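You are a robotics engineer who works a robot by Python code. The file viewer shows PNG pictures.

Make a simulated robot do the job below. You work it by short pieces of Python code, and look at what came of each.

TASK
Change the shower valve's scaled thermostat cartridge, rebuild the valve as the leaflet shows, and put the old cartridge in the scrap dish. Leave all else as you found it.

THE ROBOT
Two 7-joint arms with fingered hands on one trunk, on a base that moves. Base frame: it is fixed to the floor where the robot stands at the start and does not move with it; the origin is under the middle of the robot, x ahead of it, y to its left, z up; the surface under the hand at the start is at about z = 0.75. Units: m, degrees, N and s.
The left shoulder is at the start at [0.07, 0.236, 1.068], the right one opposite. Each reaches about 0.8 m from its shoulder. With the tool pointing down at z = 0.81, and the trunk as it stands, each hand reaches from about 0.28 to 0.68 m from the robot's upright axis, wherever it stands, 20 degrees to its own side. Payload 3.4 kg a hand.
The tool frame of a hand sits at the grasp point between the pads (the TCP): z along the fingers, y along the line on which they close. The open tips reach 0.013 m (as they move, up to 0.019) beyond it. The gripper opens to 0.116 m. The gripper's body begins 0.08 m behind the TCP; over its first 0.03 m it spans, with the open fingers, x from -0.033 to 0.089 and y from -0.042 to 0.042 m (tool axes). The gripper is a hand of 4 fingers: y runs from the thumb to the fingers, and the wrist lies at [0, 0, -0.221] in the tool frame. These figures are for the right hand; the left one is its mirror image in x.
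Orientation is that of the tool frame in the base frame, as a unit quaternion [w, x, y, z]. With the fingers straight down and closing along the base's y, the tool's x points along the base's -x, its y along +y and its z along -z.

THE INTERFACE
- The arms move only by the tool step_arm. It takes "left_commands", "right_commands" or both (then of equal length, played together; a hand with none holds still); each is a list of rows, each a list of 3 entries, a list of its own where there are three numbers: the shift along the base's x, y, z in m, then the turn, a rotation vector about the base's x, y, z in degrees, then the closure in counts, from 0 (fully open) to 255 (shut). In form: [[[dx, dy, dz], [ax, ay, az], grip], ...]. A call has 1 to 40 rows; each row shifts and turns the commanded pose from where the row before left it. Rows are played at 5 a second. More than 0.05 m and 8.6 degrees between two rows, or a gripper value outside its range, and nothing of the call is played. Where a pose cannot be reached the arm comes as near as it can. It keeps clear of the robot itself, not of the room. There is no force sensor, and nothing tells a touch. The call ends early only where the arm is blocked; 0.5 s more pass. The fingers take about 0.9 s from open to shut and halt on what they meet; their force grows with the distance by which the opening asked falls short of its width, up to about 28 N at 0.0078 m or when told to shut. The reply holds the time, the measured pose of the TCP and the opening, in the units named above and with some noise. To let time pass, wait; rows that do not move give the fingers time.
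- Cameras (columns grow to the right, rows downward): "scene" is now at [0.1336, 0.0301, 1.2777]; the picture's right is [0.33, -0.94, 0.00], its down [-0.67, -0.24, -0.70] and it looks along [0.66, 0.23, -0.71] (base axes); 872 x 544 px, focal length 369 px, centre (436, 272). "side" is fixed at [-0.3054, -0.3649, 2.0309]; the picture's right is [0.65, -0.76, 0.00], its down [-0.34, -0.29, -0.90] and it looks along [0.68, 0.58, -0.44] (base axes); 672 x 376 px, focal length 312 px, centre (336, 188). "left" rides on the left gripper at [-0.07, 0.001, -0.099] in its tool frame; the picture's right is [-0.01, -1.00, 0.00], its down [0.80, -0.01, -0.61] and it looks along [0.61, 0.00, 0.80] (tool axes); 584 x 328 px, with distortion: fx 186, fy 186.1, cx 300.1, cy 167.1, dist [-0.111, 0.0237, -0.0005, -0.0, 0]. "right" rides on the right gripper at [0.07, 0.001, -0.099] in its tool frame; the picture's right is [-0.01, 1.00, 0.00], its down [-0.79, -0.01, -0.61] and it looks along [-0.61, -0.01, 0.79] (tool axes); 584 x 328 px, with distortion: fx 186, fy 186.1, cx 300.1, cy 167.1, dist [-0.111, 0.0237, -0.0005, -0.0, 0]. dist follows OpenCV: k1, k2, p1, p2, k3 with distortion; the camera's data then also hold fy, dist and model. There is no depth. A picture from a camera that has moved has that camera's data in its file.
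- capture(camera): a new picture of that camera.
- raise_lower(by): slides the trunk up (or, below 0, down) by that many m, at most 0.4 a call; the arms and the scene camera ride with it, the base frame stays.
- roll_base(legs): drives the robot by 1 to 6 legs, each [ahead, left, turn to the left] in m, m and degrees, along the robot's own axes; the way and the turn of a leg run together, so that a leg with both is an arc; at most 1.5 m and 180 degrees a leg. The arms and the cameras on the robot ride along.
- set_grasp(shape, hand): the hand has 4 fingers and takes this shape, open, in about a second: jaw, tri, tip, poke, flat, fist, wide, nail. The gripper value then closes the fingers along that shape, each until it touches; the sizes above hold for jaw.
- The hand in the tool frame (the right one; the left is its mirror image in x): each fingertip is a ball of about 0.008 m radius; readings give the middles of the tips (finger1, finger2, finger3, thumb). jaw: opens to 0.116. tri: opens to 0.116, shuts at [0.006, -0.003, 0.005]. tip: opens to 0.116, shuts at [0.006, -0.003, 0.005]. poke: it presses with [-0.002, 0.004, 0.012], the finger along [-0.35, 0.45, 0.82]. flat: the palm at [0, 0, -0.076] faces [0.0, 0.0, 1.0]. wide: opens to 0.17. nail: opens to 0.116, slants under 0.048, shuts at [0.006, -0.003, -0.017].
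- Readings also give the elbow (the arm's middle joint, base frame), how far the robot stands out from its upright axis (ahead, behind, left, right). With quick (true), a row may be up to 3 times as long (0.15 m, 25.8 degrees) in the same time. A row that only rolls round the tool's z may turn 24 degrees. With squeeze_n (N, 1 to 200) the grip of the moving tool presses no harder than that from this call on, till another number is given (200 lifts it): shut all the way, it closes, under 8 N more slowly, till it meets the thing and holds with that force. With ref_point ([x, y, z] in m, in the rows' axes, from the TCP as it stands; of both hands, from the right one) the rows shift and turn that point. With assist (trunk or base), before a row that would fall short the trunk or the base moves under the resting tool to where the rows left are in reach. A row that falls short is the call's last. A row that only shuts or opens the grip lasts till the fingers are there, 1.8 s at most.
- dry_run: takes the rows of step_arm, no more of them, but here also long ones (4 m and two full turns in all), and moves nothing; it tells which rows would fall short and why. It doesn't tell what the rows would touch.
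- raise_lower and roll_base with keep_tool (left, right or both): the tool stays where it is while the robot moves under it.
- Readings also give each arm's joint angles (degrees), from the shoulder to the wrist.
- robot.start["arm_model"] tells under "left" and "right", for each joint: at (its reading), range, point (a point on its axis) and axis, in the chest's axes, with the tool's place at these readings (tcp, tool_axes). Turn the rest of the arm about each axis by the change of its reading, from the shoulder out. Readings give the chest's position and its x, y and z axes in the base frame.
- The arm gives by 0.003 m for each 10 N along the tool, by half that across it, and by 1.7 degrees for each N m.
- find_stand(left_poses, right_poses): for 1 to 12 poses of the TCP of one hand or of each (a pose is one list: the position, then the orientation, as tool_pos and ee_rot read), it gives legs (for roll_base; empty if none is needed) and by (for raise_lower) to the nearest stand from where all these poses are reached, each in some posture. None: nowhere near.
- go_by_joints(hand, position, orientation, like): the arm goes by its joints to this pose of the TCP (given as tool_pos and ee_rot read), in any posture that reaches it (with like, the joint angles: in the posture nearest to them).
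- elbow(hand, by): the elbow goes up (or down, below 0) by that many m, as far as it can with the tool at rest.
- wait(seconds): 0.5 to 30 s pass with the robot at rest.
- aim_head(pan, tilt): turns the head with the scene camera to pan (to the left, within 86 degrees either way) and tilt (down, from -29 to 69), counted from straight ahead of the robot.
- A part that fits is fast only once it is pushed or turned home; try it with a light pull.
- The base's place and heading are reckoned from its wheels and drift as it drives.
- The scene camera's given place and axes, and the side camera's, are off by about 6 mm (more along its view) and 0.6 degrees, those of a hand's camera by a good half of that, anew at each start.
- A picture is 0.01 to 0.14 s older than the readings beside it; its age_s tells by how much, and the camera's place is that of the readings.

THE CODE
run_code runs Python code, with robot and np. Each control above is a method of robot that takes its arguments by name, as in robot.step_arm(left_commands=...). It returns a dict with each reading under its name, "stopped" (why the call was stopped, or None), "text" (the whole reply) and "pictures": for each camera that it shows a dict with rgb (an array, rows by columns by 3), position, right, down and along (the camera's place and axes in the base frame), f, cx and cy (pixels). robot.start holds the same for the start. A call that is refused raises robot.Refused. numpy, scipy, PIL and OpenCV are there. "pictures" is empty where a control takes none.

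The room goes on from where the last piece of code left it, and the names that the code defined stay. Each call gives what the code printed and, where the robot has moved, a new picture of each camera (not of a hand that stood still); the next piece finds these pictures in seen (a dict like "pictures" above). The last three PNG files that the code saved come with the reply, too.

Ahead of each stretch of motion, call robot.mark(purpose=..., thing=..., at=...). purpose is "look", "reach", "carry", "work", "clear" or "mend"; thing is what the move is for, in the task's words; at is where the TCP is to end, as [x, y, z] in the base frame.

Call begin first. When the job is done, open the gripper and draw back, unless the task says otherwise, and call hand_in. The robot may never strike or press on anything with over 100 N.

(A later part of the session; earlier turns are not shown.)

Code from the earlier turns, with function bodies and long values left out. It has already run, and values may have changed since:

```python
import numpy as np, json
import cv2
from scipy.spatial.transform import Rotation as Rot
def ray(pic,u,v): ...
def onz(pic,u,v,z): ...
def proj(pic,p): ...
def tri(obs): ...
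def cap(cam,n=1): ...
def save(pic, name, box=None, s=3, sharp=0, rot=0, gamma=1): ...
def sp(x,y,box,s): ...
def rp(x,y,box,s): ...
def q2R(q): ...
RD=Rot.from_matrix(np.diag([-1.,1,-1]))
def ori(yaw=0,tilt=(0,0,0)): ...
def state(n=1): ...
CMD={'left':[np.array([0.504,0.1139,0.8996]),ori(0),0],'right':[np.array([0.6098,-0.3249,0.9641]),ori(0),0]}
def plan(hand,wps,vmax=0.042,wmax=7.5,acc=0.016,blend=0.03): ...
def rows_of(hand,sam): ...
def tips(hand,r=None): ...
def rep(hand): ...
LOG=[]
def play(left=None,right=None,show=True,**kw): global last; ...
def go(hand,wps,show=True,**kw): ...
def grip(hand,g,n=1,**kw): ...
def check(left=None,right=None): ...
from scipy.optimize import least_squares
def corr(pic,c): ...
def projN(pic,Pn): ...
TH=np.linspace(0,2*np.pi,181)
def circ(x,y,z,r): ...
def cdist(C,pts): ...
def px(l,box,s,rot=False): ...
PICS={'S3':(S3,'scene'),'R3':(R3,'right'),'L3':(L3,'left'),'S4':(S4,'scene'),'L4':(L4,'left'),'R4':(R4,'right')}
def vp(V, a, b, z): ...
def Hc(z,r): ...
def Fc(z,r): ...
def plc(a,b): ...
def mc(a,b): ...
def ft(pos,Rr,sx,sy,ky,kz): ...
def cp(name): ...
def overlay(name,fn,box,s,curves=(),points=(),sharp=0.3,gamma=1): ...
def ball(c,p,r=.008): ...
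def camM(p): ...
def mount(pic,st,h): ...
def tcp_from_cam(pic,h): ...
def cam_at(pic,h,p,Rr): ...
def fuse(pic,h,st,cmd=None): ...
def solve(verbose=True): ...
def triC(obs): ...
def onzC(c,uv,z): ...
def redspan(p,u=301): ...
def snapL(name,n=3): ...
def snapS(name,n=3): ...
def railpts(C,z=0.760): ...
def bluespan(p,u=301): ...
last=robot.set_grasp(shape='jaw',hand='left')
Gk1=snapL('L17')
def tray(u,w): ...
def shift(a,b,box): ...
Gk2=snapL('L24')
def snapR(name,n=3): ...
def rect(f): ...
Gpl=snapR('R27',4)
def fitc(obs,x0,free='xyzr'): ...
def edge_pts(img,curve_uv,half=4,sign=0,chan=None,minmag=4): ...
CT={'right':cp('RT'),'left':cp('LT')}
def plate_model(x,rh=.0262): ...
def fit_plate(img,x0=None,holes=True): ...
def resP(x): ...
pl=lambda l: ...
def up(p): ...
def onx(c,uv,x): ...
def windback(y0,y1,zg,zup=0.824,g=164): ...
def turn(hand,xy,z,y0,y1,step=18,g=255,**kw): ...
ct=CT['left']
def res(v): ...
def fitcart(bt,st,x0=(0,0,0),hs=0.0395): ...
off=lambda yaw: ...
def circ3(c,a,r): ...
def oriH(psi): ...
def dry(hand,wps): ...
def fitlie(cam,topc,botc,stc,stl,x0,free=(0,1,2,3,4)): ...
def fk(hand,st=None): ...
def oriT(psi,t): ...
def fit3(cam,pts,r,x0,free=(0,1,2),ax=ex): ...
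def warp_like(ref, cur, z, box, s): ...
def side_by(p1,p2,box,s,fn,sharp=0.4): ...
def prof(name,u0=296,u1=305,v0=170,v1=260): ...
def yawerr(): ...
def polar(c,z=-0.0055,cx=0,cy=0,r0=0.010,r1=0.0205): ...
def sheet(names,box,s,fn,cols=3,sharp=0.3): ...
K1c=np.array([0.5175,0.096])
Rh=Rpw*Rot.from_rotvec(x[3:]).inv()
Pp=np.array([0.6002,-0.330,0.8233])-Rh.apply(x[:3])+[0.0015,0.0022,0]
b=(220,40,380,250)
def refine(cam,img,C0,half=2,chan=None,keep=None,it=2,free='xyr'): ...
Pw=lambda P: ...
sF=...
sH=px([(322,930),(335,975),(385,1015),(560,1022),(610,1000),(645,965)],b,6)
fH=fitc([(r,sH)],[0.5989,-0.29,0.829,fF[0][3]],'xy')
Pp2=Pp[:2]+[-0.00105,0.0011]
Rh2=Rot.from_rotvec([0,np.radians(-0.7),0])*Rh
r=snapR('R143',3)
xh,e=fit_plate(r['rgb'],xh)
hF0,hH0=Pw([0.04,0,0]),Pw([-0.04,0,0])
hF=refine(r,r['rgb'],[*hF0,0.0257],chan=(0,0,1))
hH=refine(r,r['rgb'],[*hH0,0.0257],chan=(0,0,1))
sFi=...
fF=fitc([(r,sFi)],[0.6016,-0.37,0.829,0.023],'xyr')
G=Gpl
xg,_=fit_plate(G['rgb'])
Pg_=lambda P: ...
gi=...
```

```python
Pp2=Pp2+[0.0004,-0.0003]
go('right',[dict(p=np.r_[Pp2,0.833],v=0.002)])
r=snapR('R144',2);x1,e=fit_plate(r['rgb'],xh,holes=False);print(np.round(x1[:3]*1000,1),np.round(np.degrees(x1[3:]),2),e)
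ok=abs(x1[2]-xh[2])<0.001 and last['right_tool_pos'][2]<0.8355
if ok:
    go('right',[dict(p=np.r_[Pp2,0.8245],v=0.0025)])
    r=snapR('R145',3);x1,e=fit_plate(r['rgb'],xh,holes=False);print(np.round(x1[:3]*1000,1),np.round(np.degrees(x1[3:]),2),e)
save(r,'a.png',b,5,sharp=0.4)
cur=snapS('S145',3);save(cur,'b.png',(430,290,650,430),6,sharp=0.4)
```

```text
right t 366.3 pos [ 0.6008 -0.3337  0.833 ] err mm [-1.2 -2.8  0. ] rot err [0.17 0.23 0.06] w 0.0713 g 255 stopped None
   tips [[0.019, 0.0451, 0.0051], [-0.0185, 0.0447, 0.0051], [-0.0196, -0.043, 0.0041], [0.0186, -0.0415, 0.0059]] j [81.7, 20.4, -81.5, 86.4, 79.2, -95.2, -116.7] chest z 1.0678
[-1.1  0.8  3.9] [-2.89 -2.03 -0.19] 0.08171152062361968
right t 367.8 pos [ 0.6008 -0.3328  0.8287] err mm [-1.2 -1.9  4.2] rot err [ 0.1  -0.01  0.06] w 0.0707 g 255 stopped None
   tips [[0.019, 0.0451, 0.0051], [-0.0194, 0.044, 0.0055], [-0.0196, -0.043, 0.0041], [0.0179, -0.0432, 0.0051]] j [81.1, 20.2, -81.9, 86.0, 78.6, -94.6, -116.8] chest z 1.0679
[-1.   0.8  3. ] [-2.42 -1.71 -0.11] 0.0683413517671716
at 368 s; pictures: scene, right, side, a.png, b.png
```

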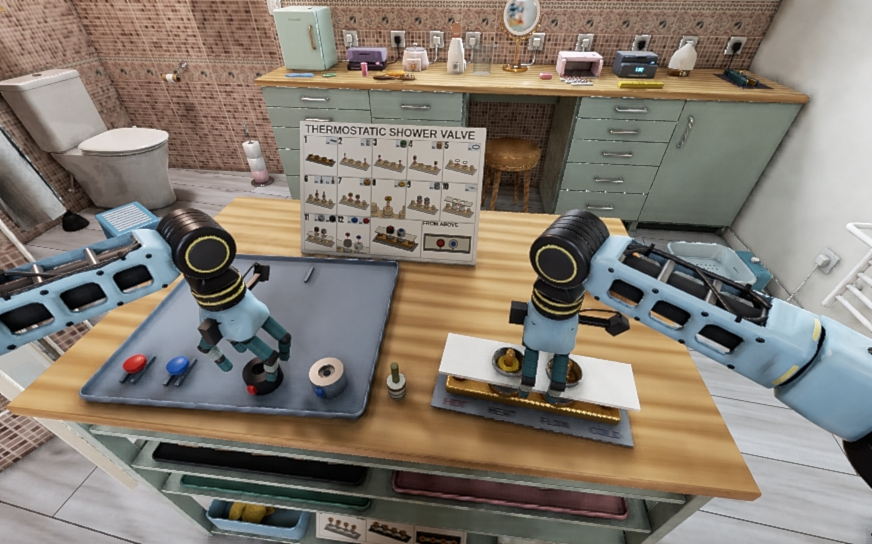

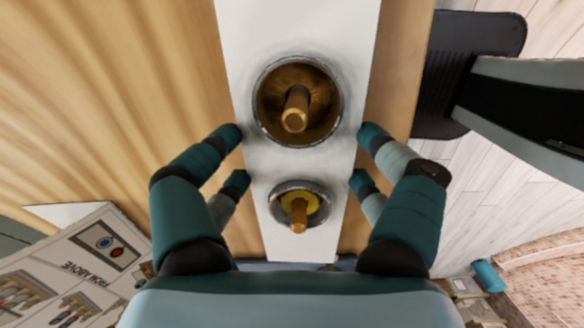

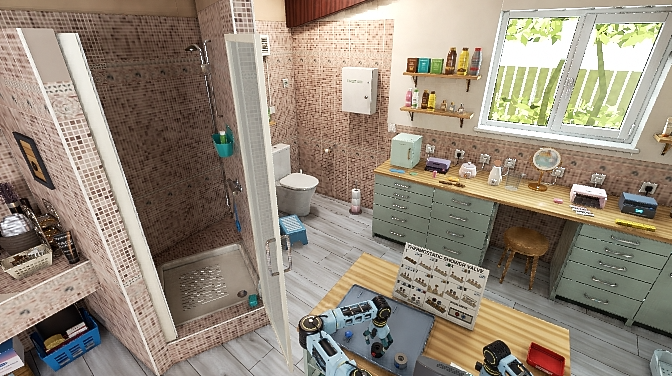

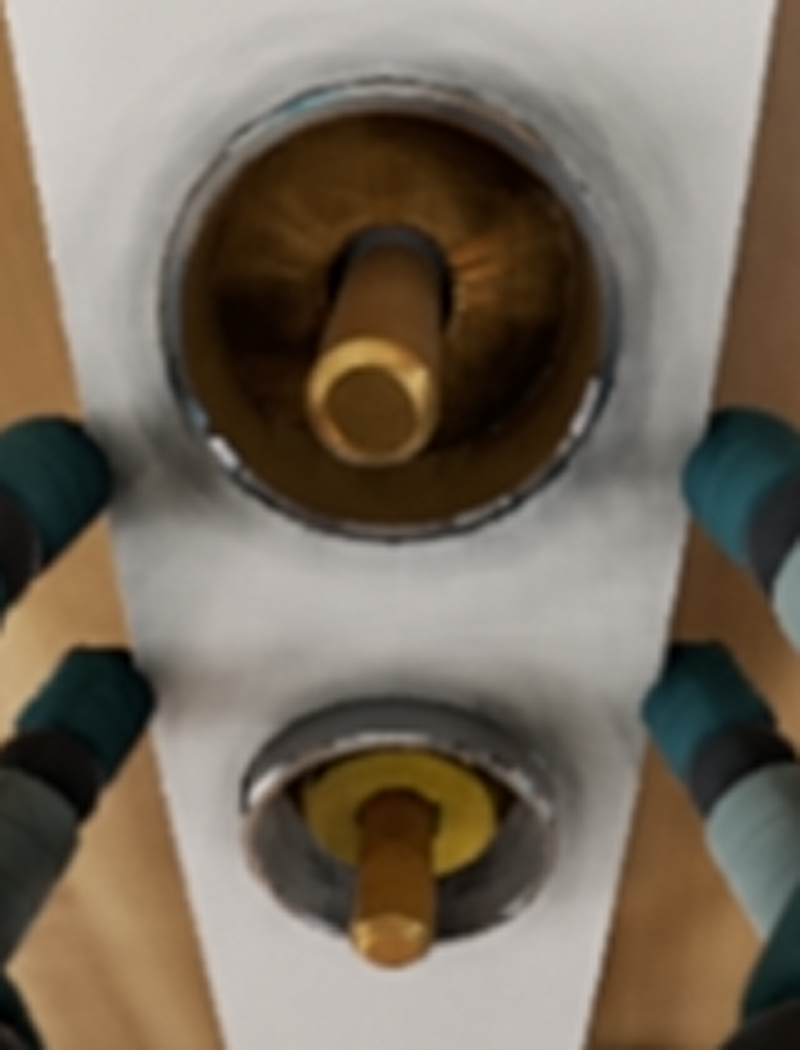

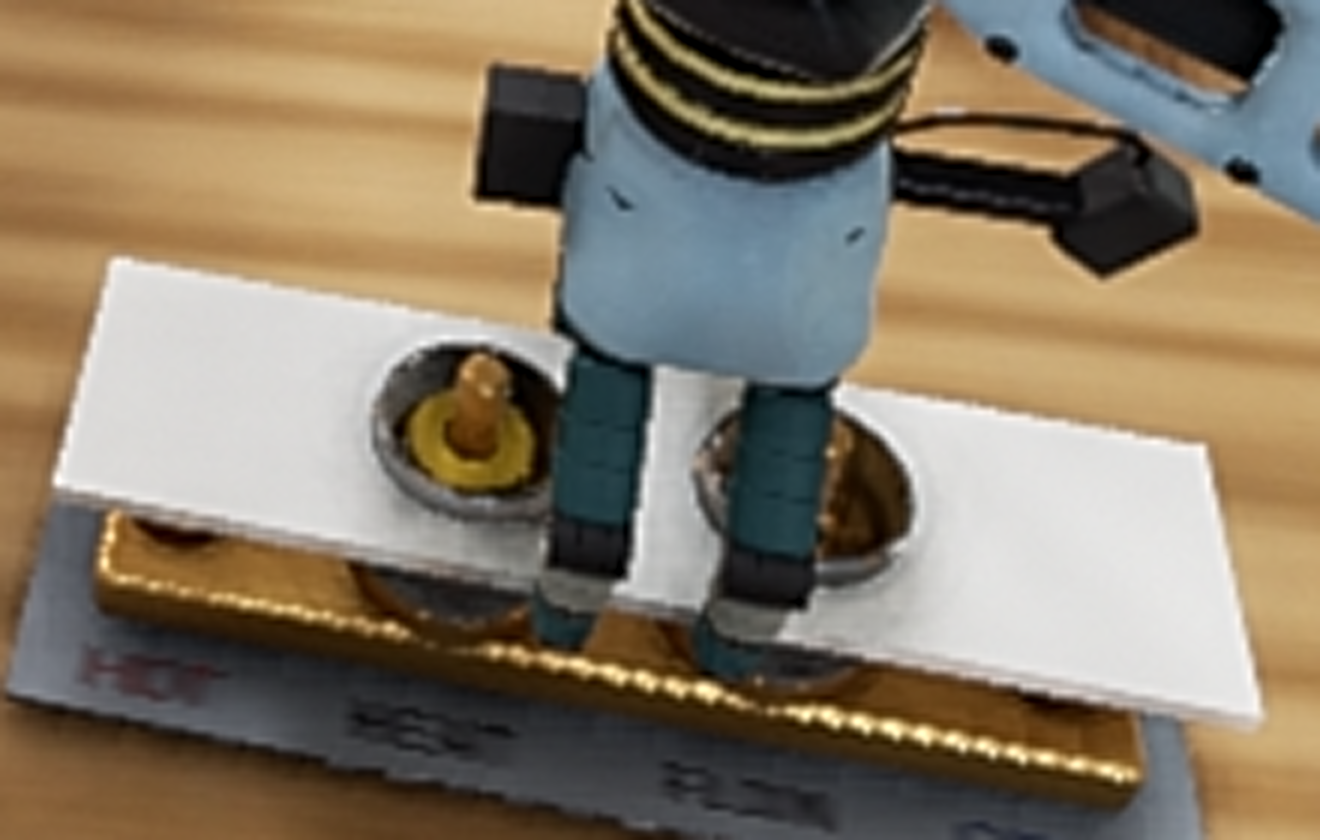

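```python
cur=cp('S145')
for n in ['S26','S27','S19','S10','S5']:
    w=warp_like(cp(n),cur,0.8233,(430,330,650,430),1)
    w2=warp_like(cp(n),cur,0.76,(430,330,650,450),1)
    try: print(n,'TL',shift(w,cur,(438,326,462,346))[0].round(2),'BL',shift(w,cur,(432,362,452,376))[0].round(2),'BR',shift(w,cur,(628,398,648,414))[0].round(2),'TR',shift(w,cur,(620,355,642,375))[0].round(2),'| mount',shift(w2,cur,(425,392,450,415))[0].round(2),shift(w2,cur,(615,432,640,452))[0].round(2))
    except Exception as ex: print(n,'fail')
```

```text
S26 TL [-0.43 -0.23] BL [-0.42 -1.06] BR [-0.36  0.29] TR [0.05 0.59] | mount [0.26 0.07] [-0.14  0.02]
S27 TL [-0.54 -0.42] BL [-0.43 -0.6 ] BR [-0.53 -0.21] TR [-0.61 -0.75] | mount [-0.   -0.04] [-0.26 -0.03]
S19 TL [-0.39 -0.36] BL [-0.49 -0.93] BR [-0.57  0.44] TR [-0.06  0.6 ] | mount [-0.02 -0.02] [-0.46 -0.08]
S10 TL [-0.37 -0.23] BL [-0.45 -0.71] BR [-0.42  0.47] TR [-1.04  1.57] | mount [-0.03  0.04] [-0.38  0.11]
S5 TL [-0.36 -0.38] BL [-0.68 -0.55] BR [-0.51  0.81] TR [-0.06  0.64] | mount [0.02 0.05] [-0.48 -0.05]
at 368 s; pictures: none, as the robot has not moved
```

```python
robot.mark(purpose='clear',thing='cover plate',at=[0.6,-0.33,0.87])
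play(right=[(np.r_[Pp2,0.8262],Rh2,255),(np.r_[Pp2,0.8262],Rh2,55)])
r=snapR('R146',3);cur=snapS('S146',4)
for n in ['S26','S27','S19','S5']:
    w=warp_like(cp(n),cur,0.8233,(430,330,650,430),1)
    w2=warp_like(cp(n),cur,0.76,(430,330,650,450),1)
    print(n,'TL',shift(w,cur,(438,326,462,346))[0].round(2),'BL',shift(w,cur,(432,362,452,376))[0].round(2),'BR',shift(w,cur,(628,398,648,414))[0].round(2),'TR',shift(w,cur,(620,355,642,375))[0].round(2),'| mount',shift(w2,cur,(425,392,450,415))[0].round(2),shift(w2,cur,(615,432,640,452))[0].round(2))
w=warp_like(cp('S26'),cur,0.8233,(430,330,650,430),1)
save(w,'t1.png',(425,320,655,425),6,sharp=0.3);save(cur,'t2.png',(425,320,655,425),6,sharp=0.3);cv2.imwrite('a.png',np.vstack([cv2.imread('t1.png'),cv2.imread('t2.png')]));import os;os.remove('t1.png');os.remove('t2.png')
side_by(Gpl,r,(250,45,350,245),6,'b.png')
```

```text
right t 369.0 pos [ 0.6008 -0.333   0.8276] err mm [-1.2 -2.1  1.4] rot err [0.18 0.07 0.06] w 0.0925 g 55 stopped None
   tips [[0.019, 0.053, 0.005], [-0.0189, 0.0539, 0.0045], [-0.0188, -0.0529, 0.0061], [0.0175, -0.0539, 0.0049]] j [81.0, 20.4, -81.8, 86.3, 78.7, -94.6, -116.7] chest z 1.0678
S26 TL [-0.43 -0.22] BL [-0.49 -0.93] BR [-0.31  0.15] TR [-0.03  0.52] | mount [0.21 0.1 ] [-0.3  -0.09]
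S27 TL [-0.48 -0.37] BL [-0.46 -0.32] BR [-0.47 -0.9 ] TR [-0.58 -0.81] | mount [-0.05 -0.06] [-0.28 -0.12]
S19 TL [-0.43 -0.32] BL [-0.48 -0.83] BR [-0.59 -0.04] TR [-0.15  0.49] | mount [-0.02  0.02] [-0.5 -0.1]
S5 TL [-0.4  -0.36] BL [-0.63 -0.23] BR [-0.41  0.59] TR [0.01 0.68] | mount [-0.05  0.03] [-0.52 -0.08]
at 369 s; pictures: scene, right, side, a.png, b.png
```

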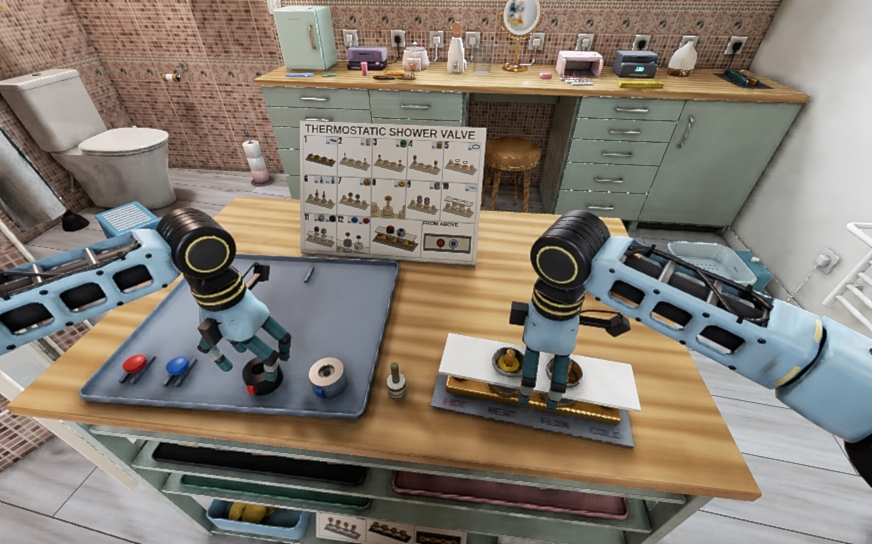

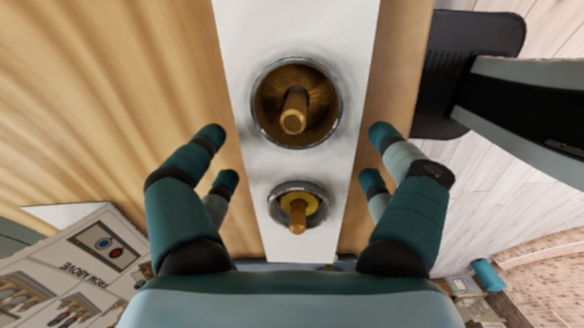

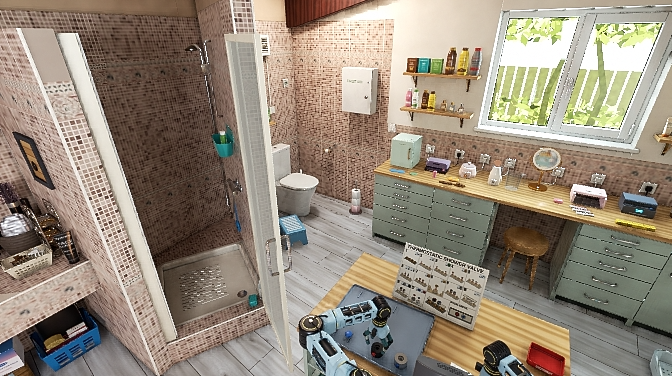

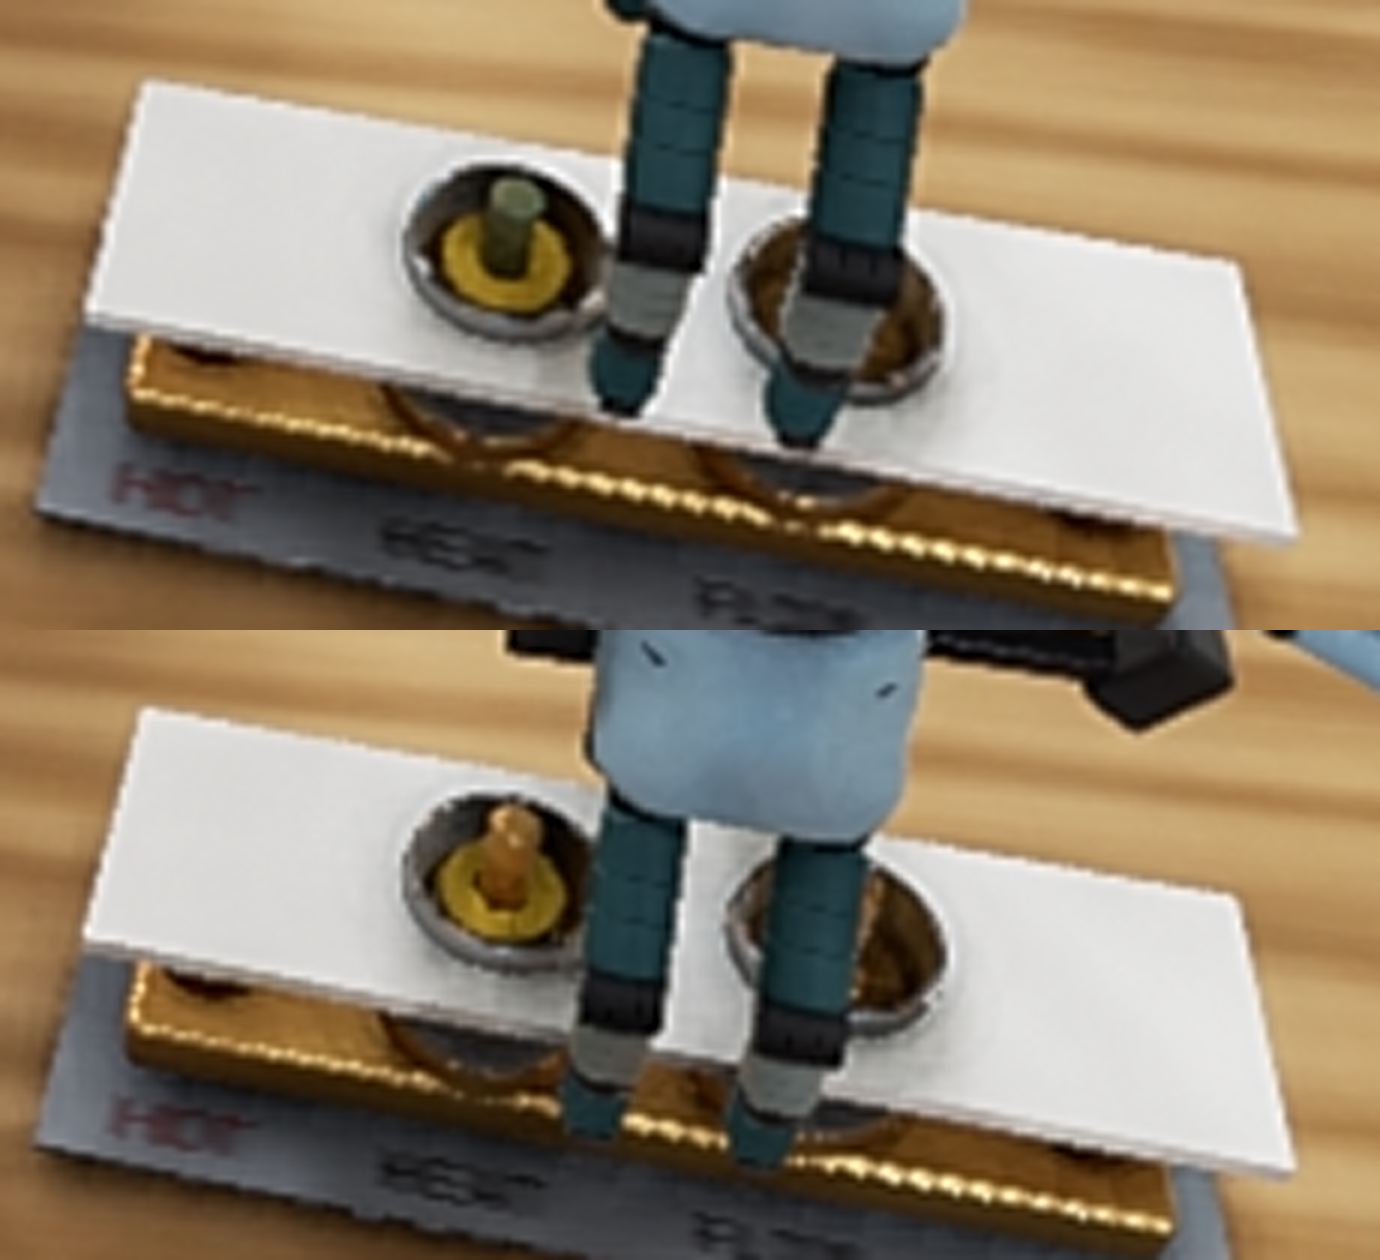

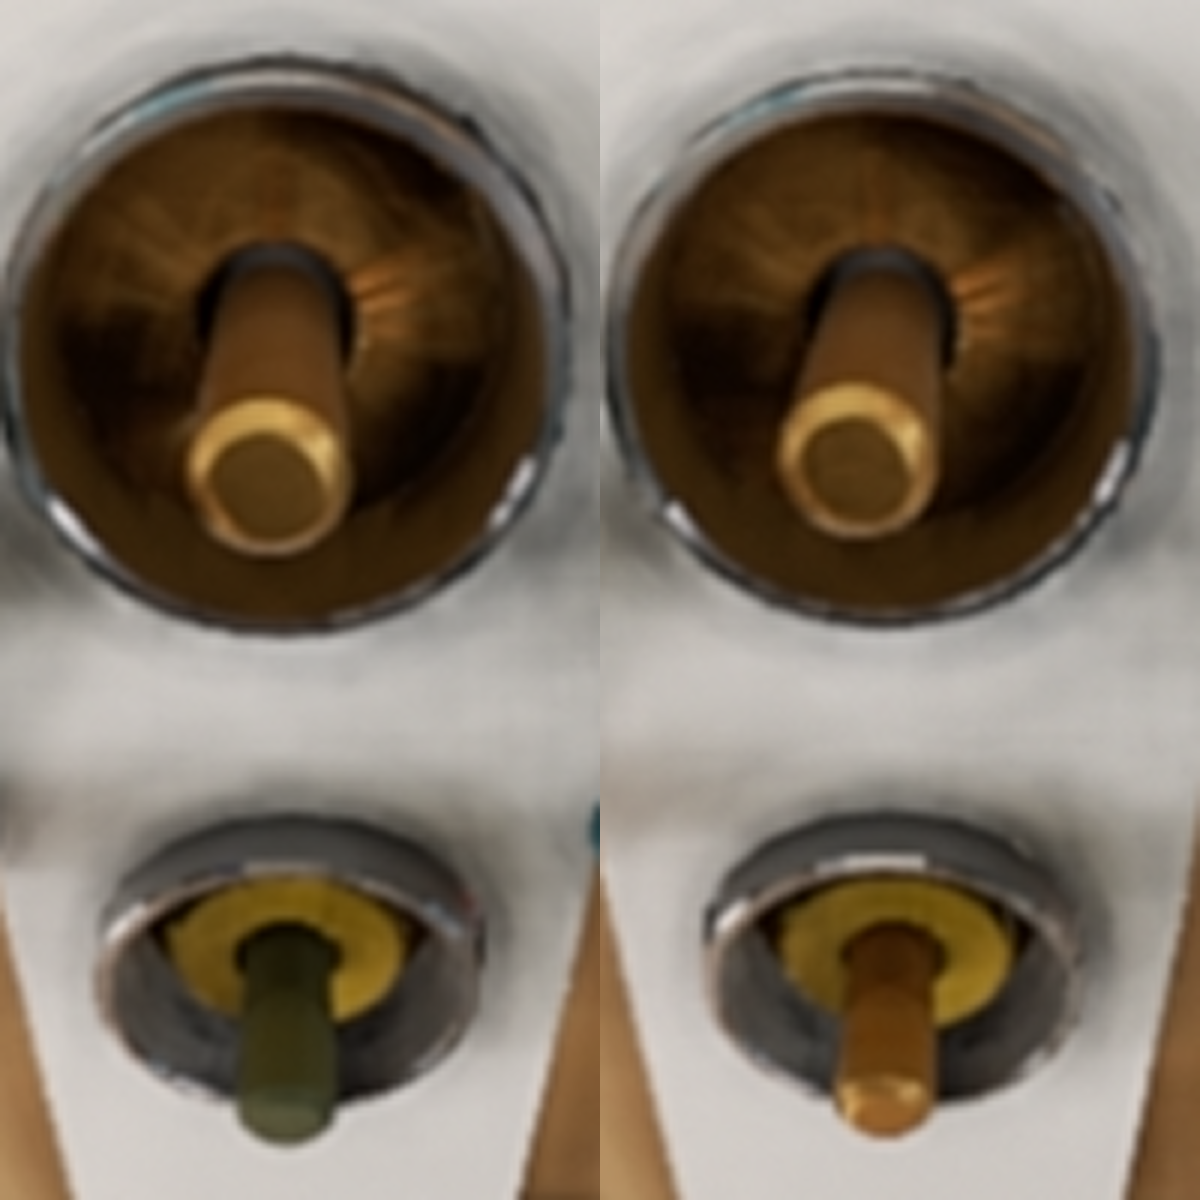

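```python
cc=dict(ct);c=snapL('L147',3);cc['rgb']=c['rgb']
zt=np.mean([last['left_tool_pos'][2],fk('left')[2]-0.002]);print(zt,last['left_tool_pos'],CMD['left'][0])
overlay(cc,'a.png',(245,75,355,185),8,curves=[circ(0,0,zt-0.7877,0.0265),circ(0,0,zt-0.7877,0.013),circ(0,0,zt-0.7557,0.0265)])
sheet([Gk1,Gk2],(235,90,365,230),5,'b.png',cols=2)
names=[n for n in PICS if n[0]=='L' and n[1:].isdigit() and 14<=int(n[1:])<=34]
for n in names: print(n,tcp_from_cam(PICS[n][0],'left')[0].round(4), np.round(np.degrees((tcp_from_cam(PICS[n][0],'left')[1]*RD.inv()).as_rotvec())[2]))
for st in LOG:
    if 'left_tool_pos' in st and 40<st['clock']<78: print(st['clock'],st['left_tool_pos'],st['left_gripper_width'],np.round(np.array(st['left_fingertips'])[:,1:].ravel()*1000,1))
```

```text
0.8125001234502196 [0.5158, 0.0941, 0.8135] [0.5175 0.096  0.812 ]
L14 [0.4942 0.2435 0.7628] 11.0
L15 [0.494  0.2439 0.7619] 11.0
L16 [ 0.5991 -0.2904  0.8793] 2.0
L17 [ 0.5998 -0.2897  0.8463] 2.0
L18 [ 0.5996 -0.2896  0.8564] 2.0
L19 [0.5166 0.094  0.7778] 2.0
L20 [0.5166 0.0935 0.7757] 2.0
L21 [0.5166 0.0935 0.7741] 2.0
L22 [0.5166 0.0944 0.7739] 2.0
L23 [ 0.6013 -0.3682  0.8794] 2.0
L24 [ 0.602  -0.3699  0.8477] 2.0
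L25 [ 0.6019 -0.37    0.8816] 2.0
L27 [ 0.5367 -0.0137  0.7751] 2.0
L29 [ 0.5847 -0.2011  0.8756] 2.0
L30 [ 0.5988 -0.2898  0.8177] 2.0
L31 [ 0.5988 -0.2899  0.8175] 2.0
L32 [ 0.5987 -0.2893  0.8252] 2.0
L33 [ 0.5984 -0.2895  0.8972] 2.0
L34 [ 0.5984 -0.2895  0.8972] 2.0
40.1 [0.4946, 0.2437, 0.7634] 0.0085 [  9.6 -16.9   4.3 -20.8 -10.  -17.9 -15.1 -18.8]
41.0 [0.4937, 0.2433, 0.7609] 0.0291 [ 23.4 -17.2  23.5 -16.7 -22.7 -16.9 -23.5 -17.2]
45.2 [0.57, -0.1497, 0.8964] 0.0291 [ 23.4 -17.2  23.5 -16.7 -22.7 -16.9 -23.5 -17.2]
48.2 [0.5992, -0.2909, 0.8795] 0.057 [ 36.    4.   35.7   4.1 -36.2   4.1 -36.2   3.9]
49.4 [0.6009, -0.2897, 0.8459] 0.0606 [ 38.    5.   39.    4.8 -38.6   5.  -38.4   3.7]
51.8 [0.6006, -0.2901, 0.8455] 0.039 [ 26.1   4.2  27.8   4.9 -27.8   3.8 -26.1   3.6]
53.0 [0.5998, -0.2905, 0.8565] 0.0363 [ 24.4   3.5  24.9   3.8 -26.1   4.2 -23.6   2.8]
58.0 [0.5166, 0.094, 0.7772] 0.035 [ 22.2   3.9  24.2   3.4 -24.9   3.5 -23.5   3.3]
58.5 [0.5166, 0.0933, 0.7751] 0.035 [ 22.2   3.9  24.2   3.4 -24.9   3.5 -23.5   3.3]
59.1 [0.5166, 0.0932, 0.7748] 0.0348 [ 22.2   3.9  24.2   3.4 -24.2   4.5 -23.5   3.3]
60.0 [0.5169, 0.0949, 0.7741] 0.0608 [ 38.1   4.1  37.8   5.3 -38.5   5.1 -39.3   3.6]
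64.8 [0.6007, -0.3671, 0.8799] 0.0608 [ 38.1   4.1  37.8   5.3 -38.1   5.1 -38.9   4.9]
65.9 [0.6027, -0.3697, 0.8487] 0.0608 [ 38.1   4.1  37.8   5.3 -38.1   5.1 -38.9   4.9]
67.3 [0.6027, -0.3697, 0.8483] 0.0394 [ 27.2   3.9  27.1   4.1 -27.3   5.1 -27.2   3.6]
68.8 [0.6015, -0.371, 0.8809] 0.0361 [ 25.4   3.8  25.6   4.  -24.7   4.2 -24.7   3.9]
73.4 [0.5378, -0.0123, 0.7759] 0.0362 [ 25.4   3.8  25.6   4.  -24.7   4.2 -24.7   3.9]
75.6 [0.5369, -0.0136, 0.7741] 0.0609 [ 38.5   4.7  38.6   4.2 -39.2   4.8 -38.4   4.7]
77.1 [0.537, -0.0138, 0.7741] 0.0609 [ 38.5   4.7  38.6   4.2 -39.2   4.8 -38.4   4.7]
at 369 s; pictures: a.png, b.png
```

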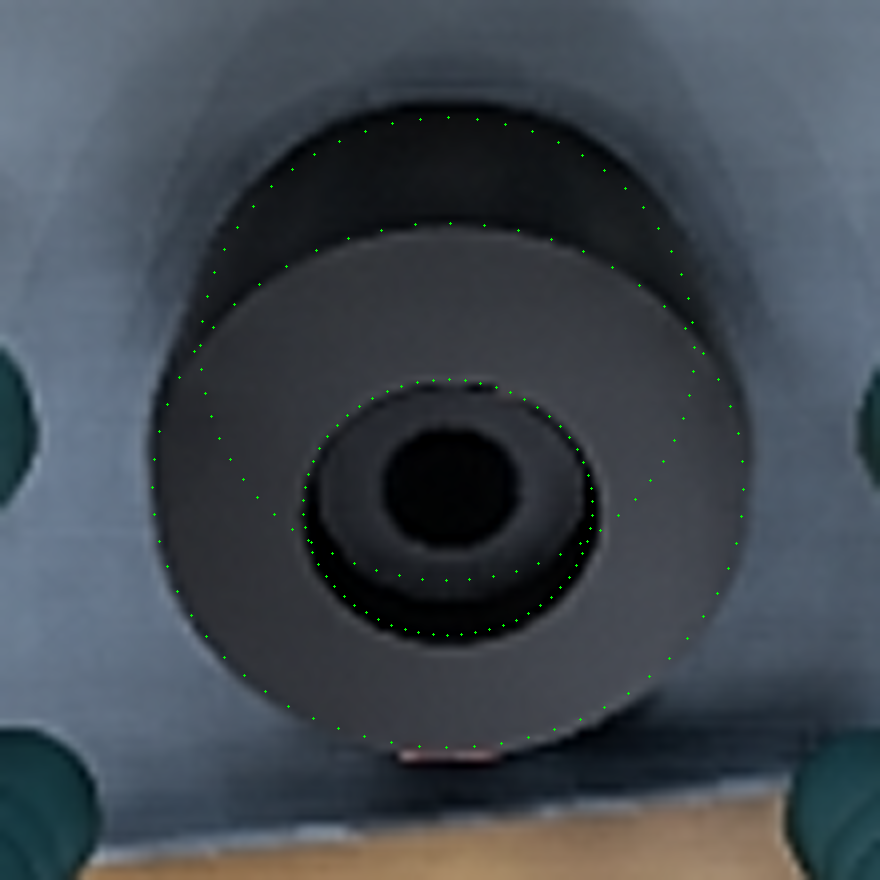

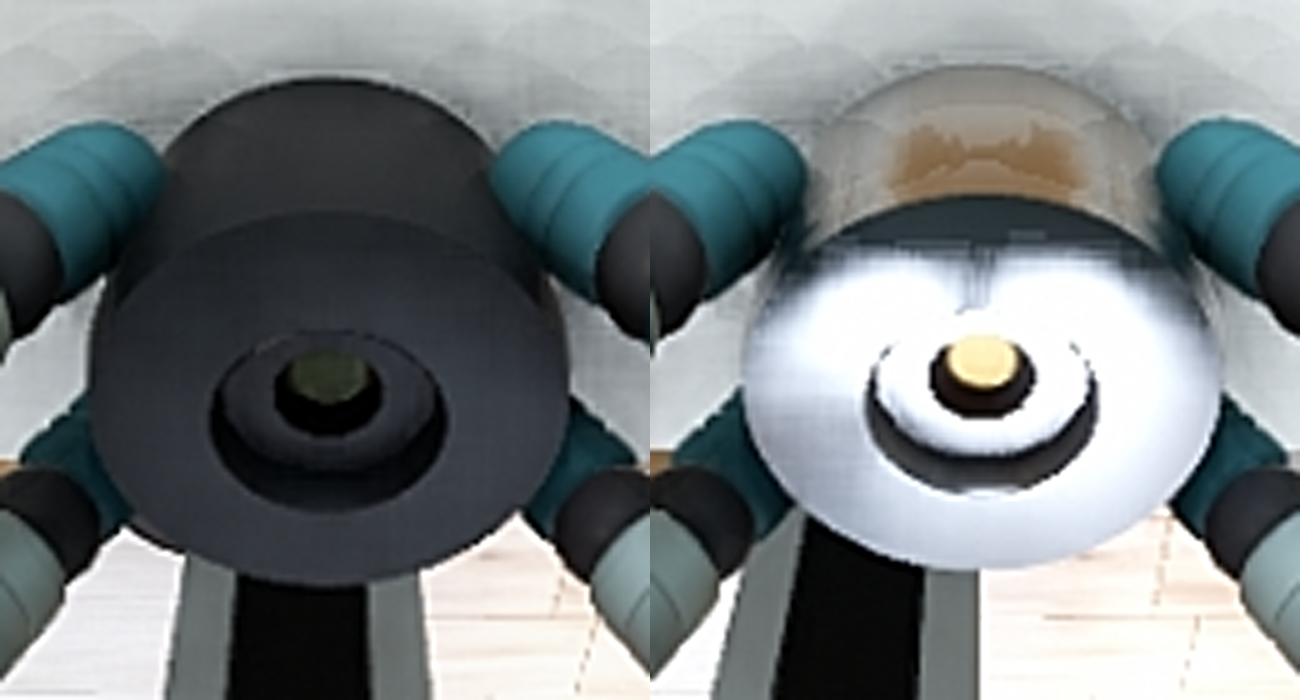

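```python
robot.mark(purpose='reach',thing='black knob',at=[0.517,0.095,0.775])
sr=plan('right',[dict(p=np.r_[Pp2,0.89],v=0.025,b=0.015,g=70),dict(p=[0.56,-0.55,0.91],R=ori(50),g=150)])
sl=plan('left',[dict(p=np.r_[K1c,0.7735],v=0.008,g=132)])
print(len(sr),len(sl))
play(left=sl,right=sr)
grip('left',255,squeeze_n=13)
print(fk('left')-[-0.0024,-0.0013,0.002])
c=snapL('L148',3);sheet([Gk1,'L148'],(235,90,365,230),5,'b.png',cols=2)
cur=snapS('S148',4);save(cur,'a.png',(425,320,655,425),6,sharp=0.3)
```

```text
11 6
left t 371.6 pos [0.5156 0.0944 0.7734] err mm [-1.9 -1.6 -0.1] rot err [-0.    0.23 -0.05] w 0.0564 g 132 stopped None
   tips [[-0.0197, 0.0359, 0.0052], [0.0194, 0.037, 0.0051], [0.0198, -0.0368, 0.0052], [-0.0189, -0.0354, 0.0047]] j [64.7, 80.8, -75.7, 109.8, 82.6, -81.3, 120.9] chest z 1.0692
right t 371.6 pos [ 0.5574 -0.5537  0.9112] err mm [-2.6 -3.7  1.2] rot err [-0.   -0.    0.16] w 0.0443 g 150 stopped None
   tips [[0.018, 0.0288, 0.0042], [-0.0185, 0.0287, 0.0045], [-0.0184, -0.0309, 0.0052], [0.0188, -0.0308, 0.004]] j [82.9, 60.2, -70.0, 107.3, 90.5, -104.1, -93.6] chest z 1.0692
left t 373.0 pos [0.5155 0.0944 0.7732] err mm [-2.  -1.6 -0.3] rot err [-0.    0.23 -0.05] w 0.0391 g 255 stopped None
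   tips [[-0.0193, 0.0281, 0.0042], [0.0188, 0.0272, 0.0044], [0.0191, -0.0269, 0.0053], [-0.0184, -0.027, 0.0034]] j [64.6, 80.8, -75.7, 109.8, 82.6, -81.2, 120.9] chest z 1.0692
[0.5168 0.0936 0.7722]
at 373 s; pictures: scene, right, left, side, b.png, a.png
```

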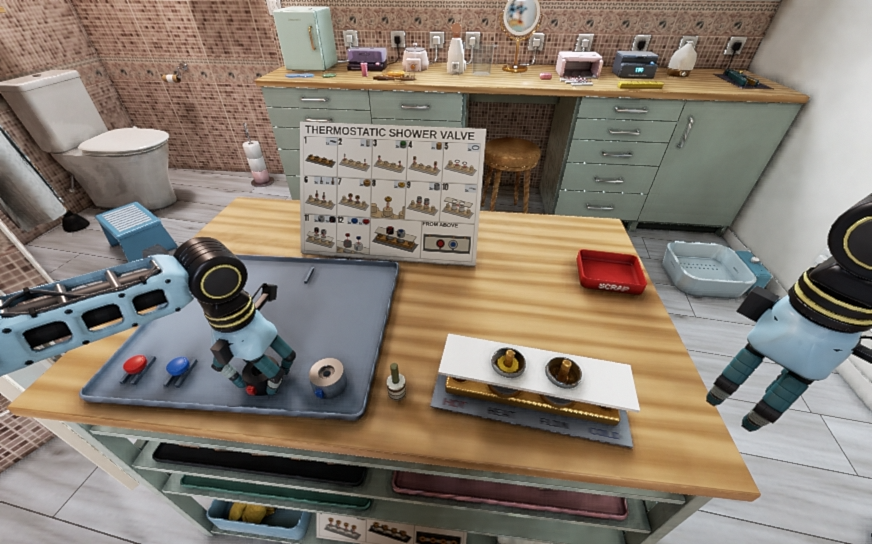

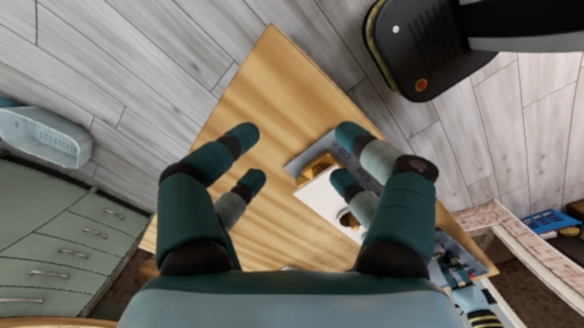

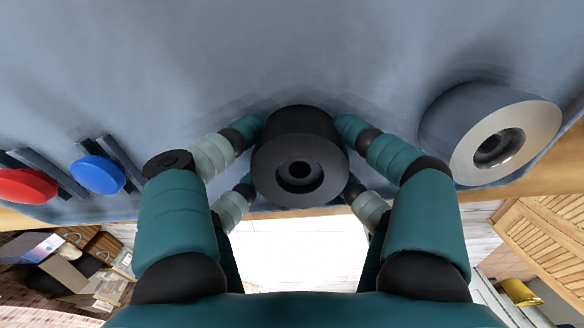

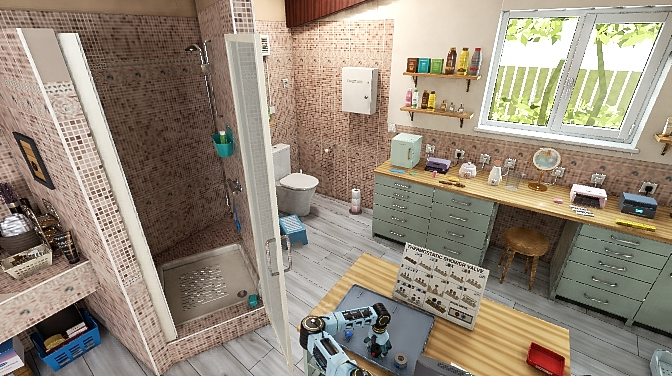

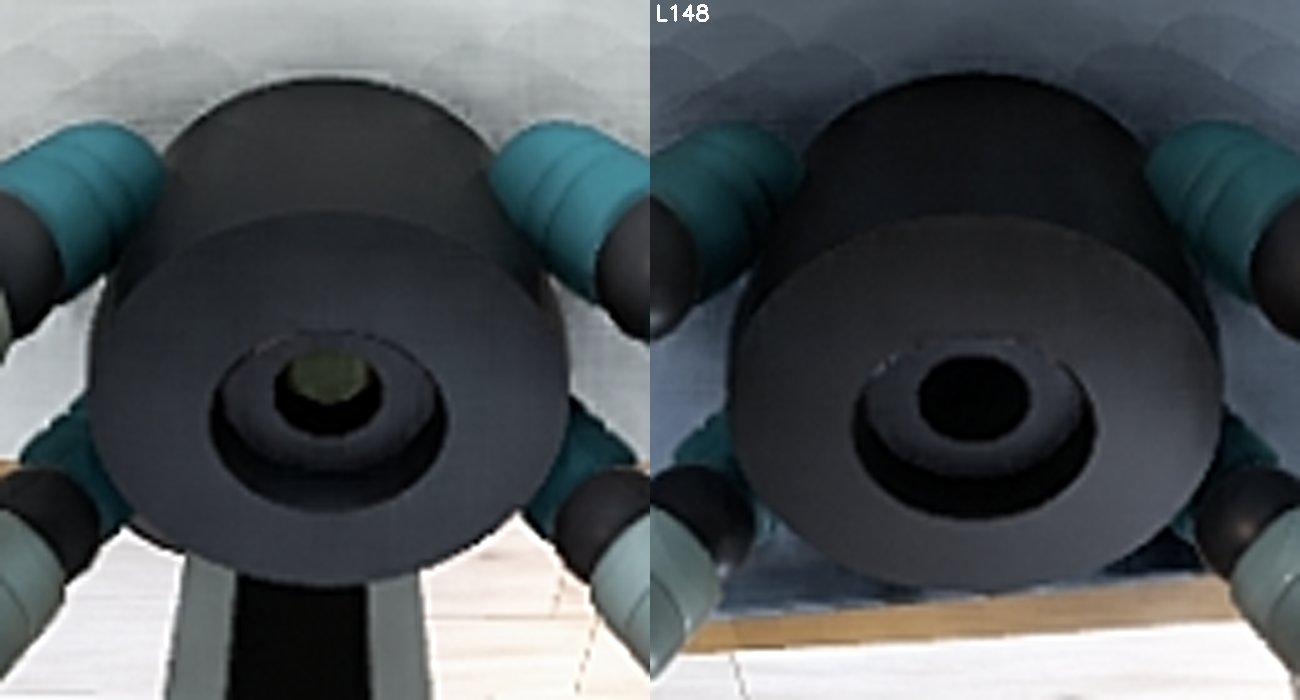

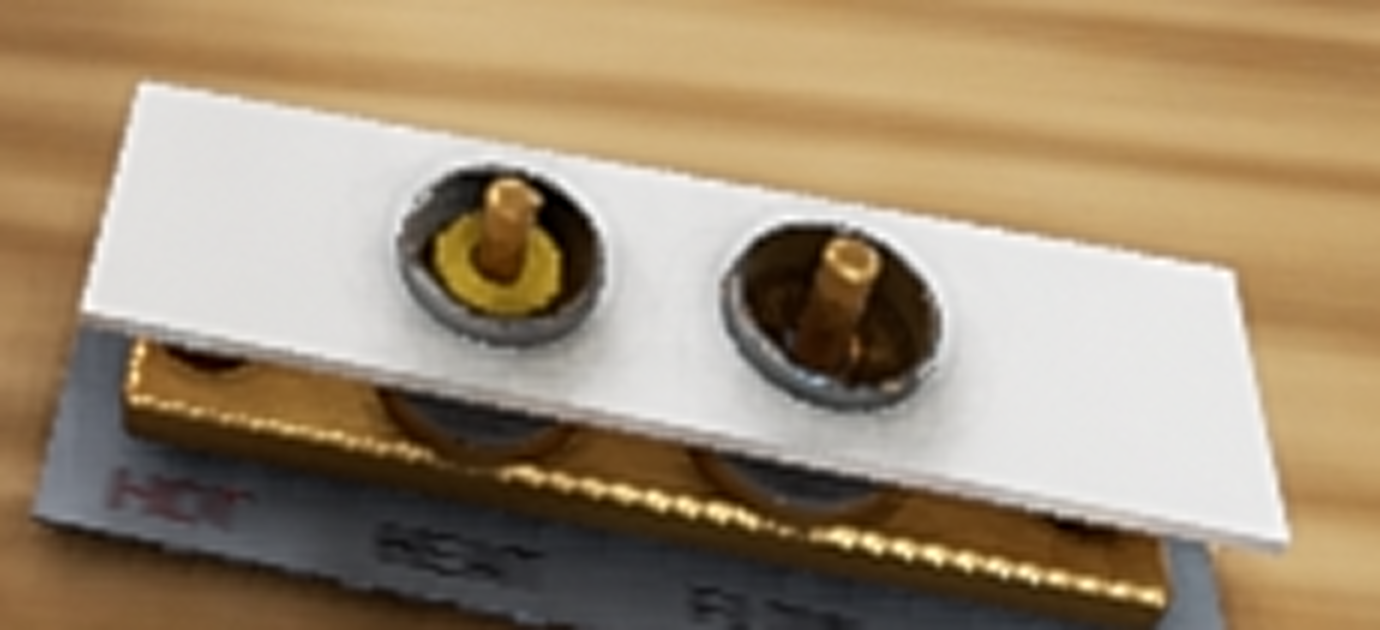

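```python
s=snapS('S60',3); save(s,'s.png',None,1.6)
c=snapL('L149',3); save(c,'l.png',None,2)
sd=cap('side',1); save(sd,'side.png',None,2)
print(last['text'][:1500])
```

```text
clock: 373.0
left_tool_pos: [0.5155, 0.0944, 0.7732]
left_ee_rot: [-0.002, -0.017, 1.0, 0.0]
left_gripper_width: 0.0391
left_shape: jaw
left_fingertips: [[-0.0193, 0.0281, 0.0042], [0.0188, 0.0272, 0.0044], [0.0191, -0.0269, 0.0053], [-0.0184, -0.027, 0.0034]]
left_joint angles: [64.6, 80.8, -75.7, 109.8, 82.6, -81.2, 120.9]
left_elbow: [0.2382, 0.2132, 1.0444]
right_tool_pos: [0.5574, -0.5538, 0.9111]
right_ee_rot: [0.0, -0.424, 0.905, -0.001]
right_gripper_width: 0.0472
right_shape: jaw
right_fingertips: [[0.0193, 0.0314, 0.0045], [-0.0198, 0.0312, 0.0052], [-0.0188, -0.0321, 0.005], [0.0192, -0.0307, 0.0046]]
right_joint angles: [82.9, 60.2, -70.1, 107.3, 90.5, -104.2, -93.6]
right_elbow: [0.3341, -0.7498, 1.0601]
left joints allow a turn about the tool's z of: [290.0, -50.0]
trunk travel left (down, up): [-0.577, 0.363]
robot x, y, heading: [0.1013, -0.2909, 0.0]
stands out: [0.522, 0.263, 0.566, 0.531]
chest position: [0.1051, -0.2881, 1.0692]
chest axes: [[1.0, 0.0014, -0.0024], [-0.0014, 1.0, -0.0004], [0.0024, 0.0004, 1.0]]
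head pan, tilt: [13.9, 39.9]
at 373 s; pictures: s.png, l.png, side.png
```

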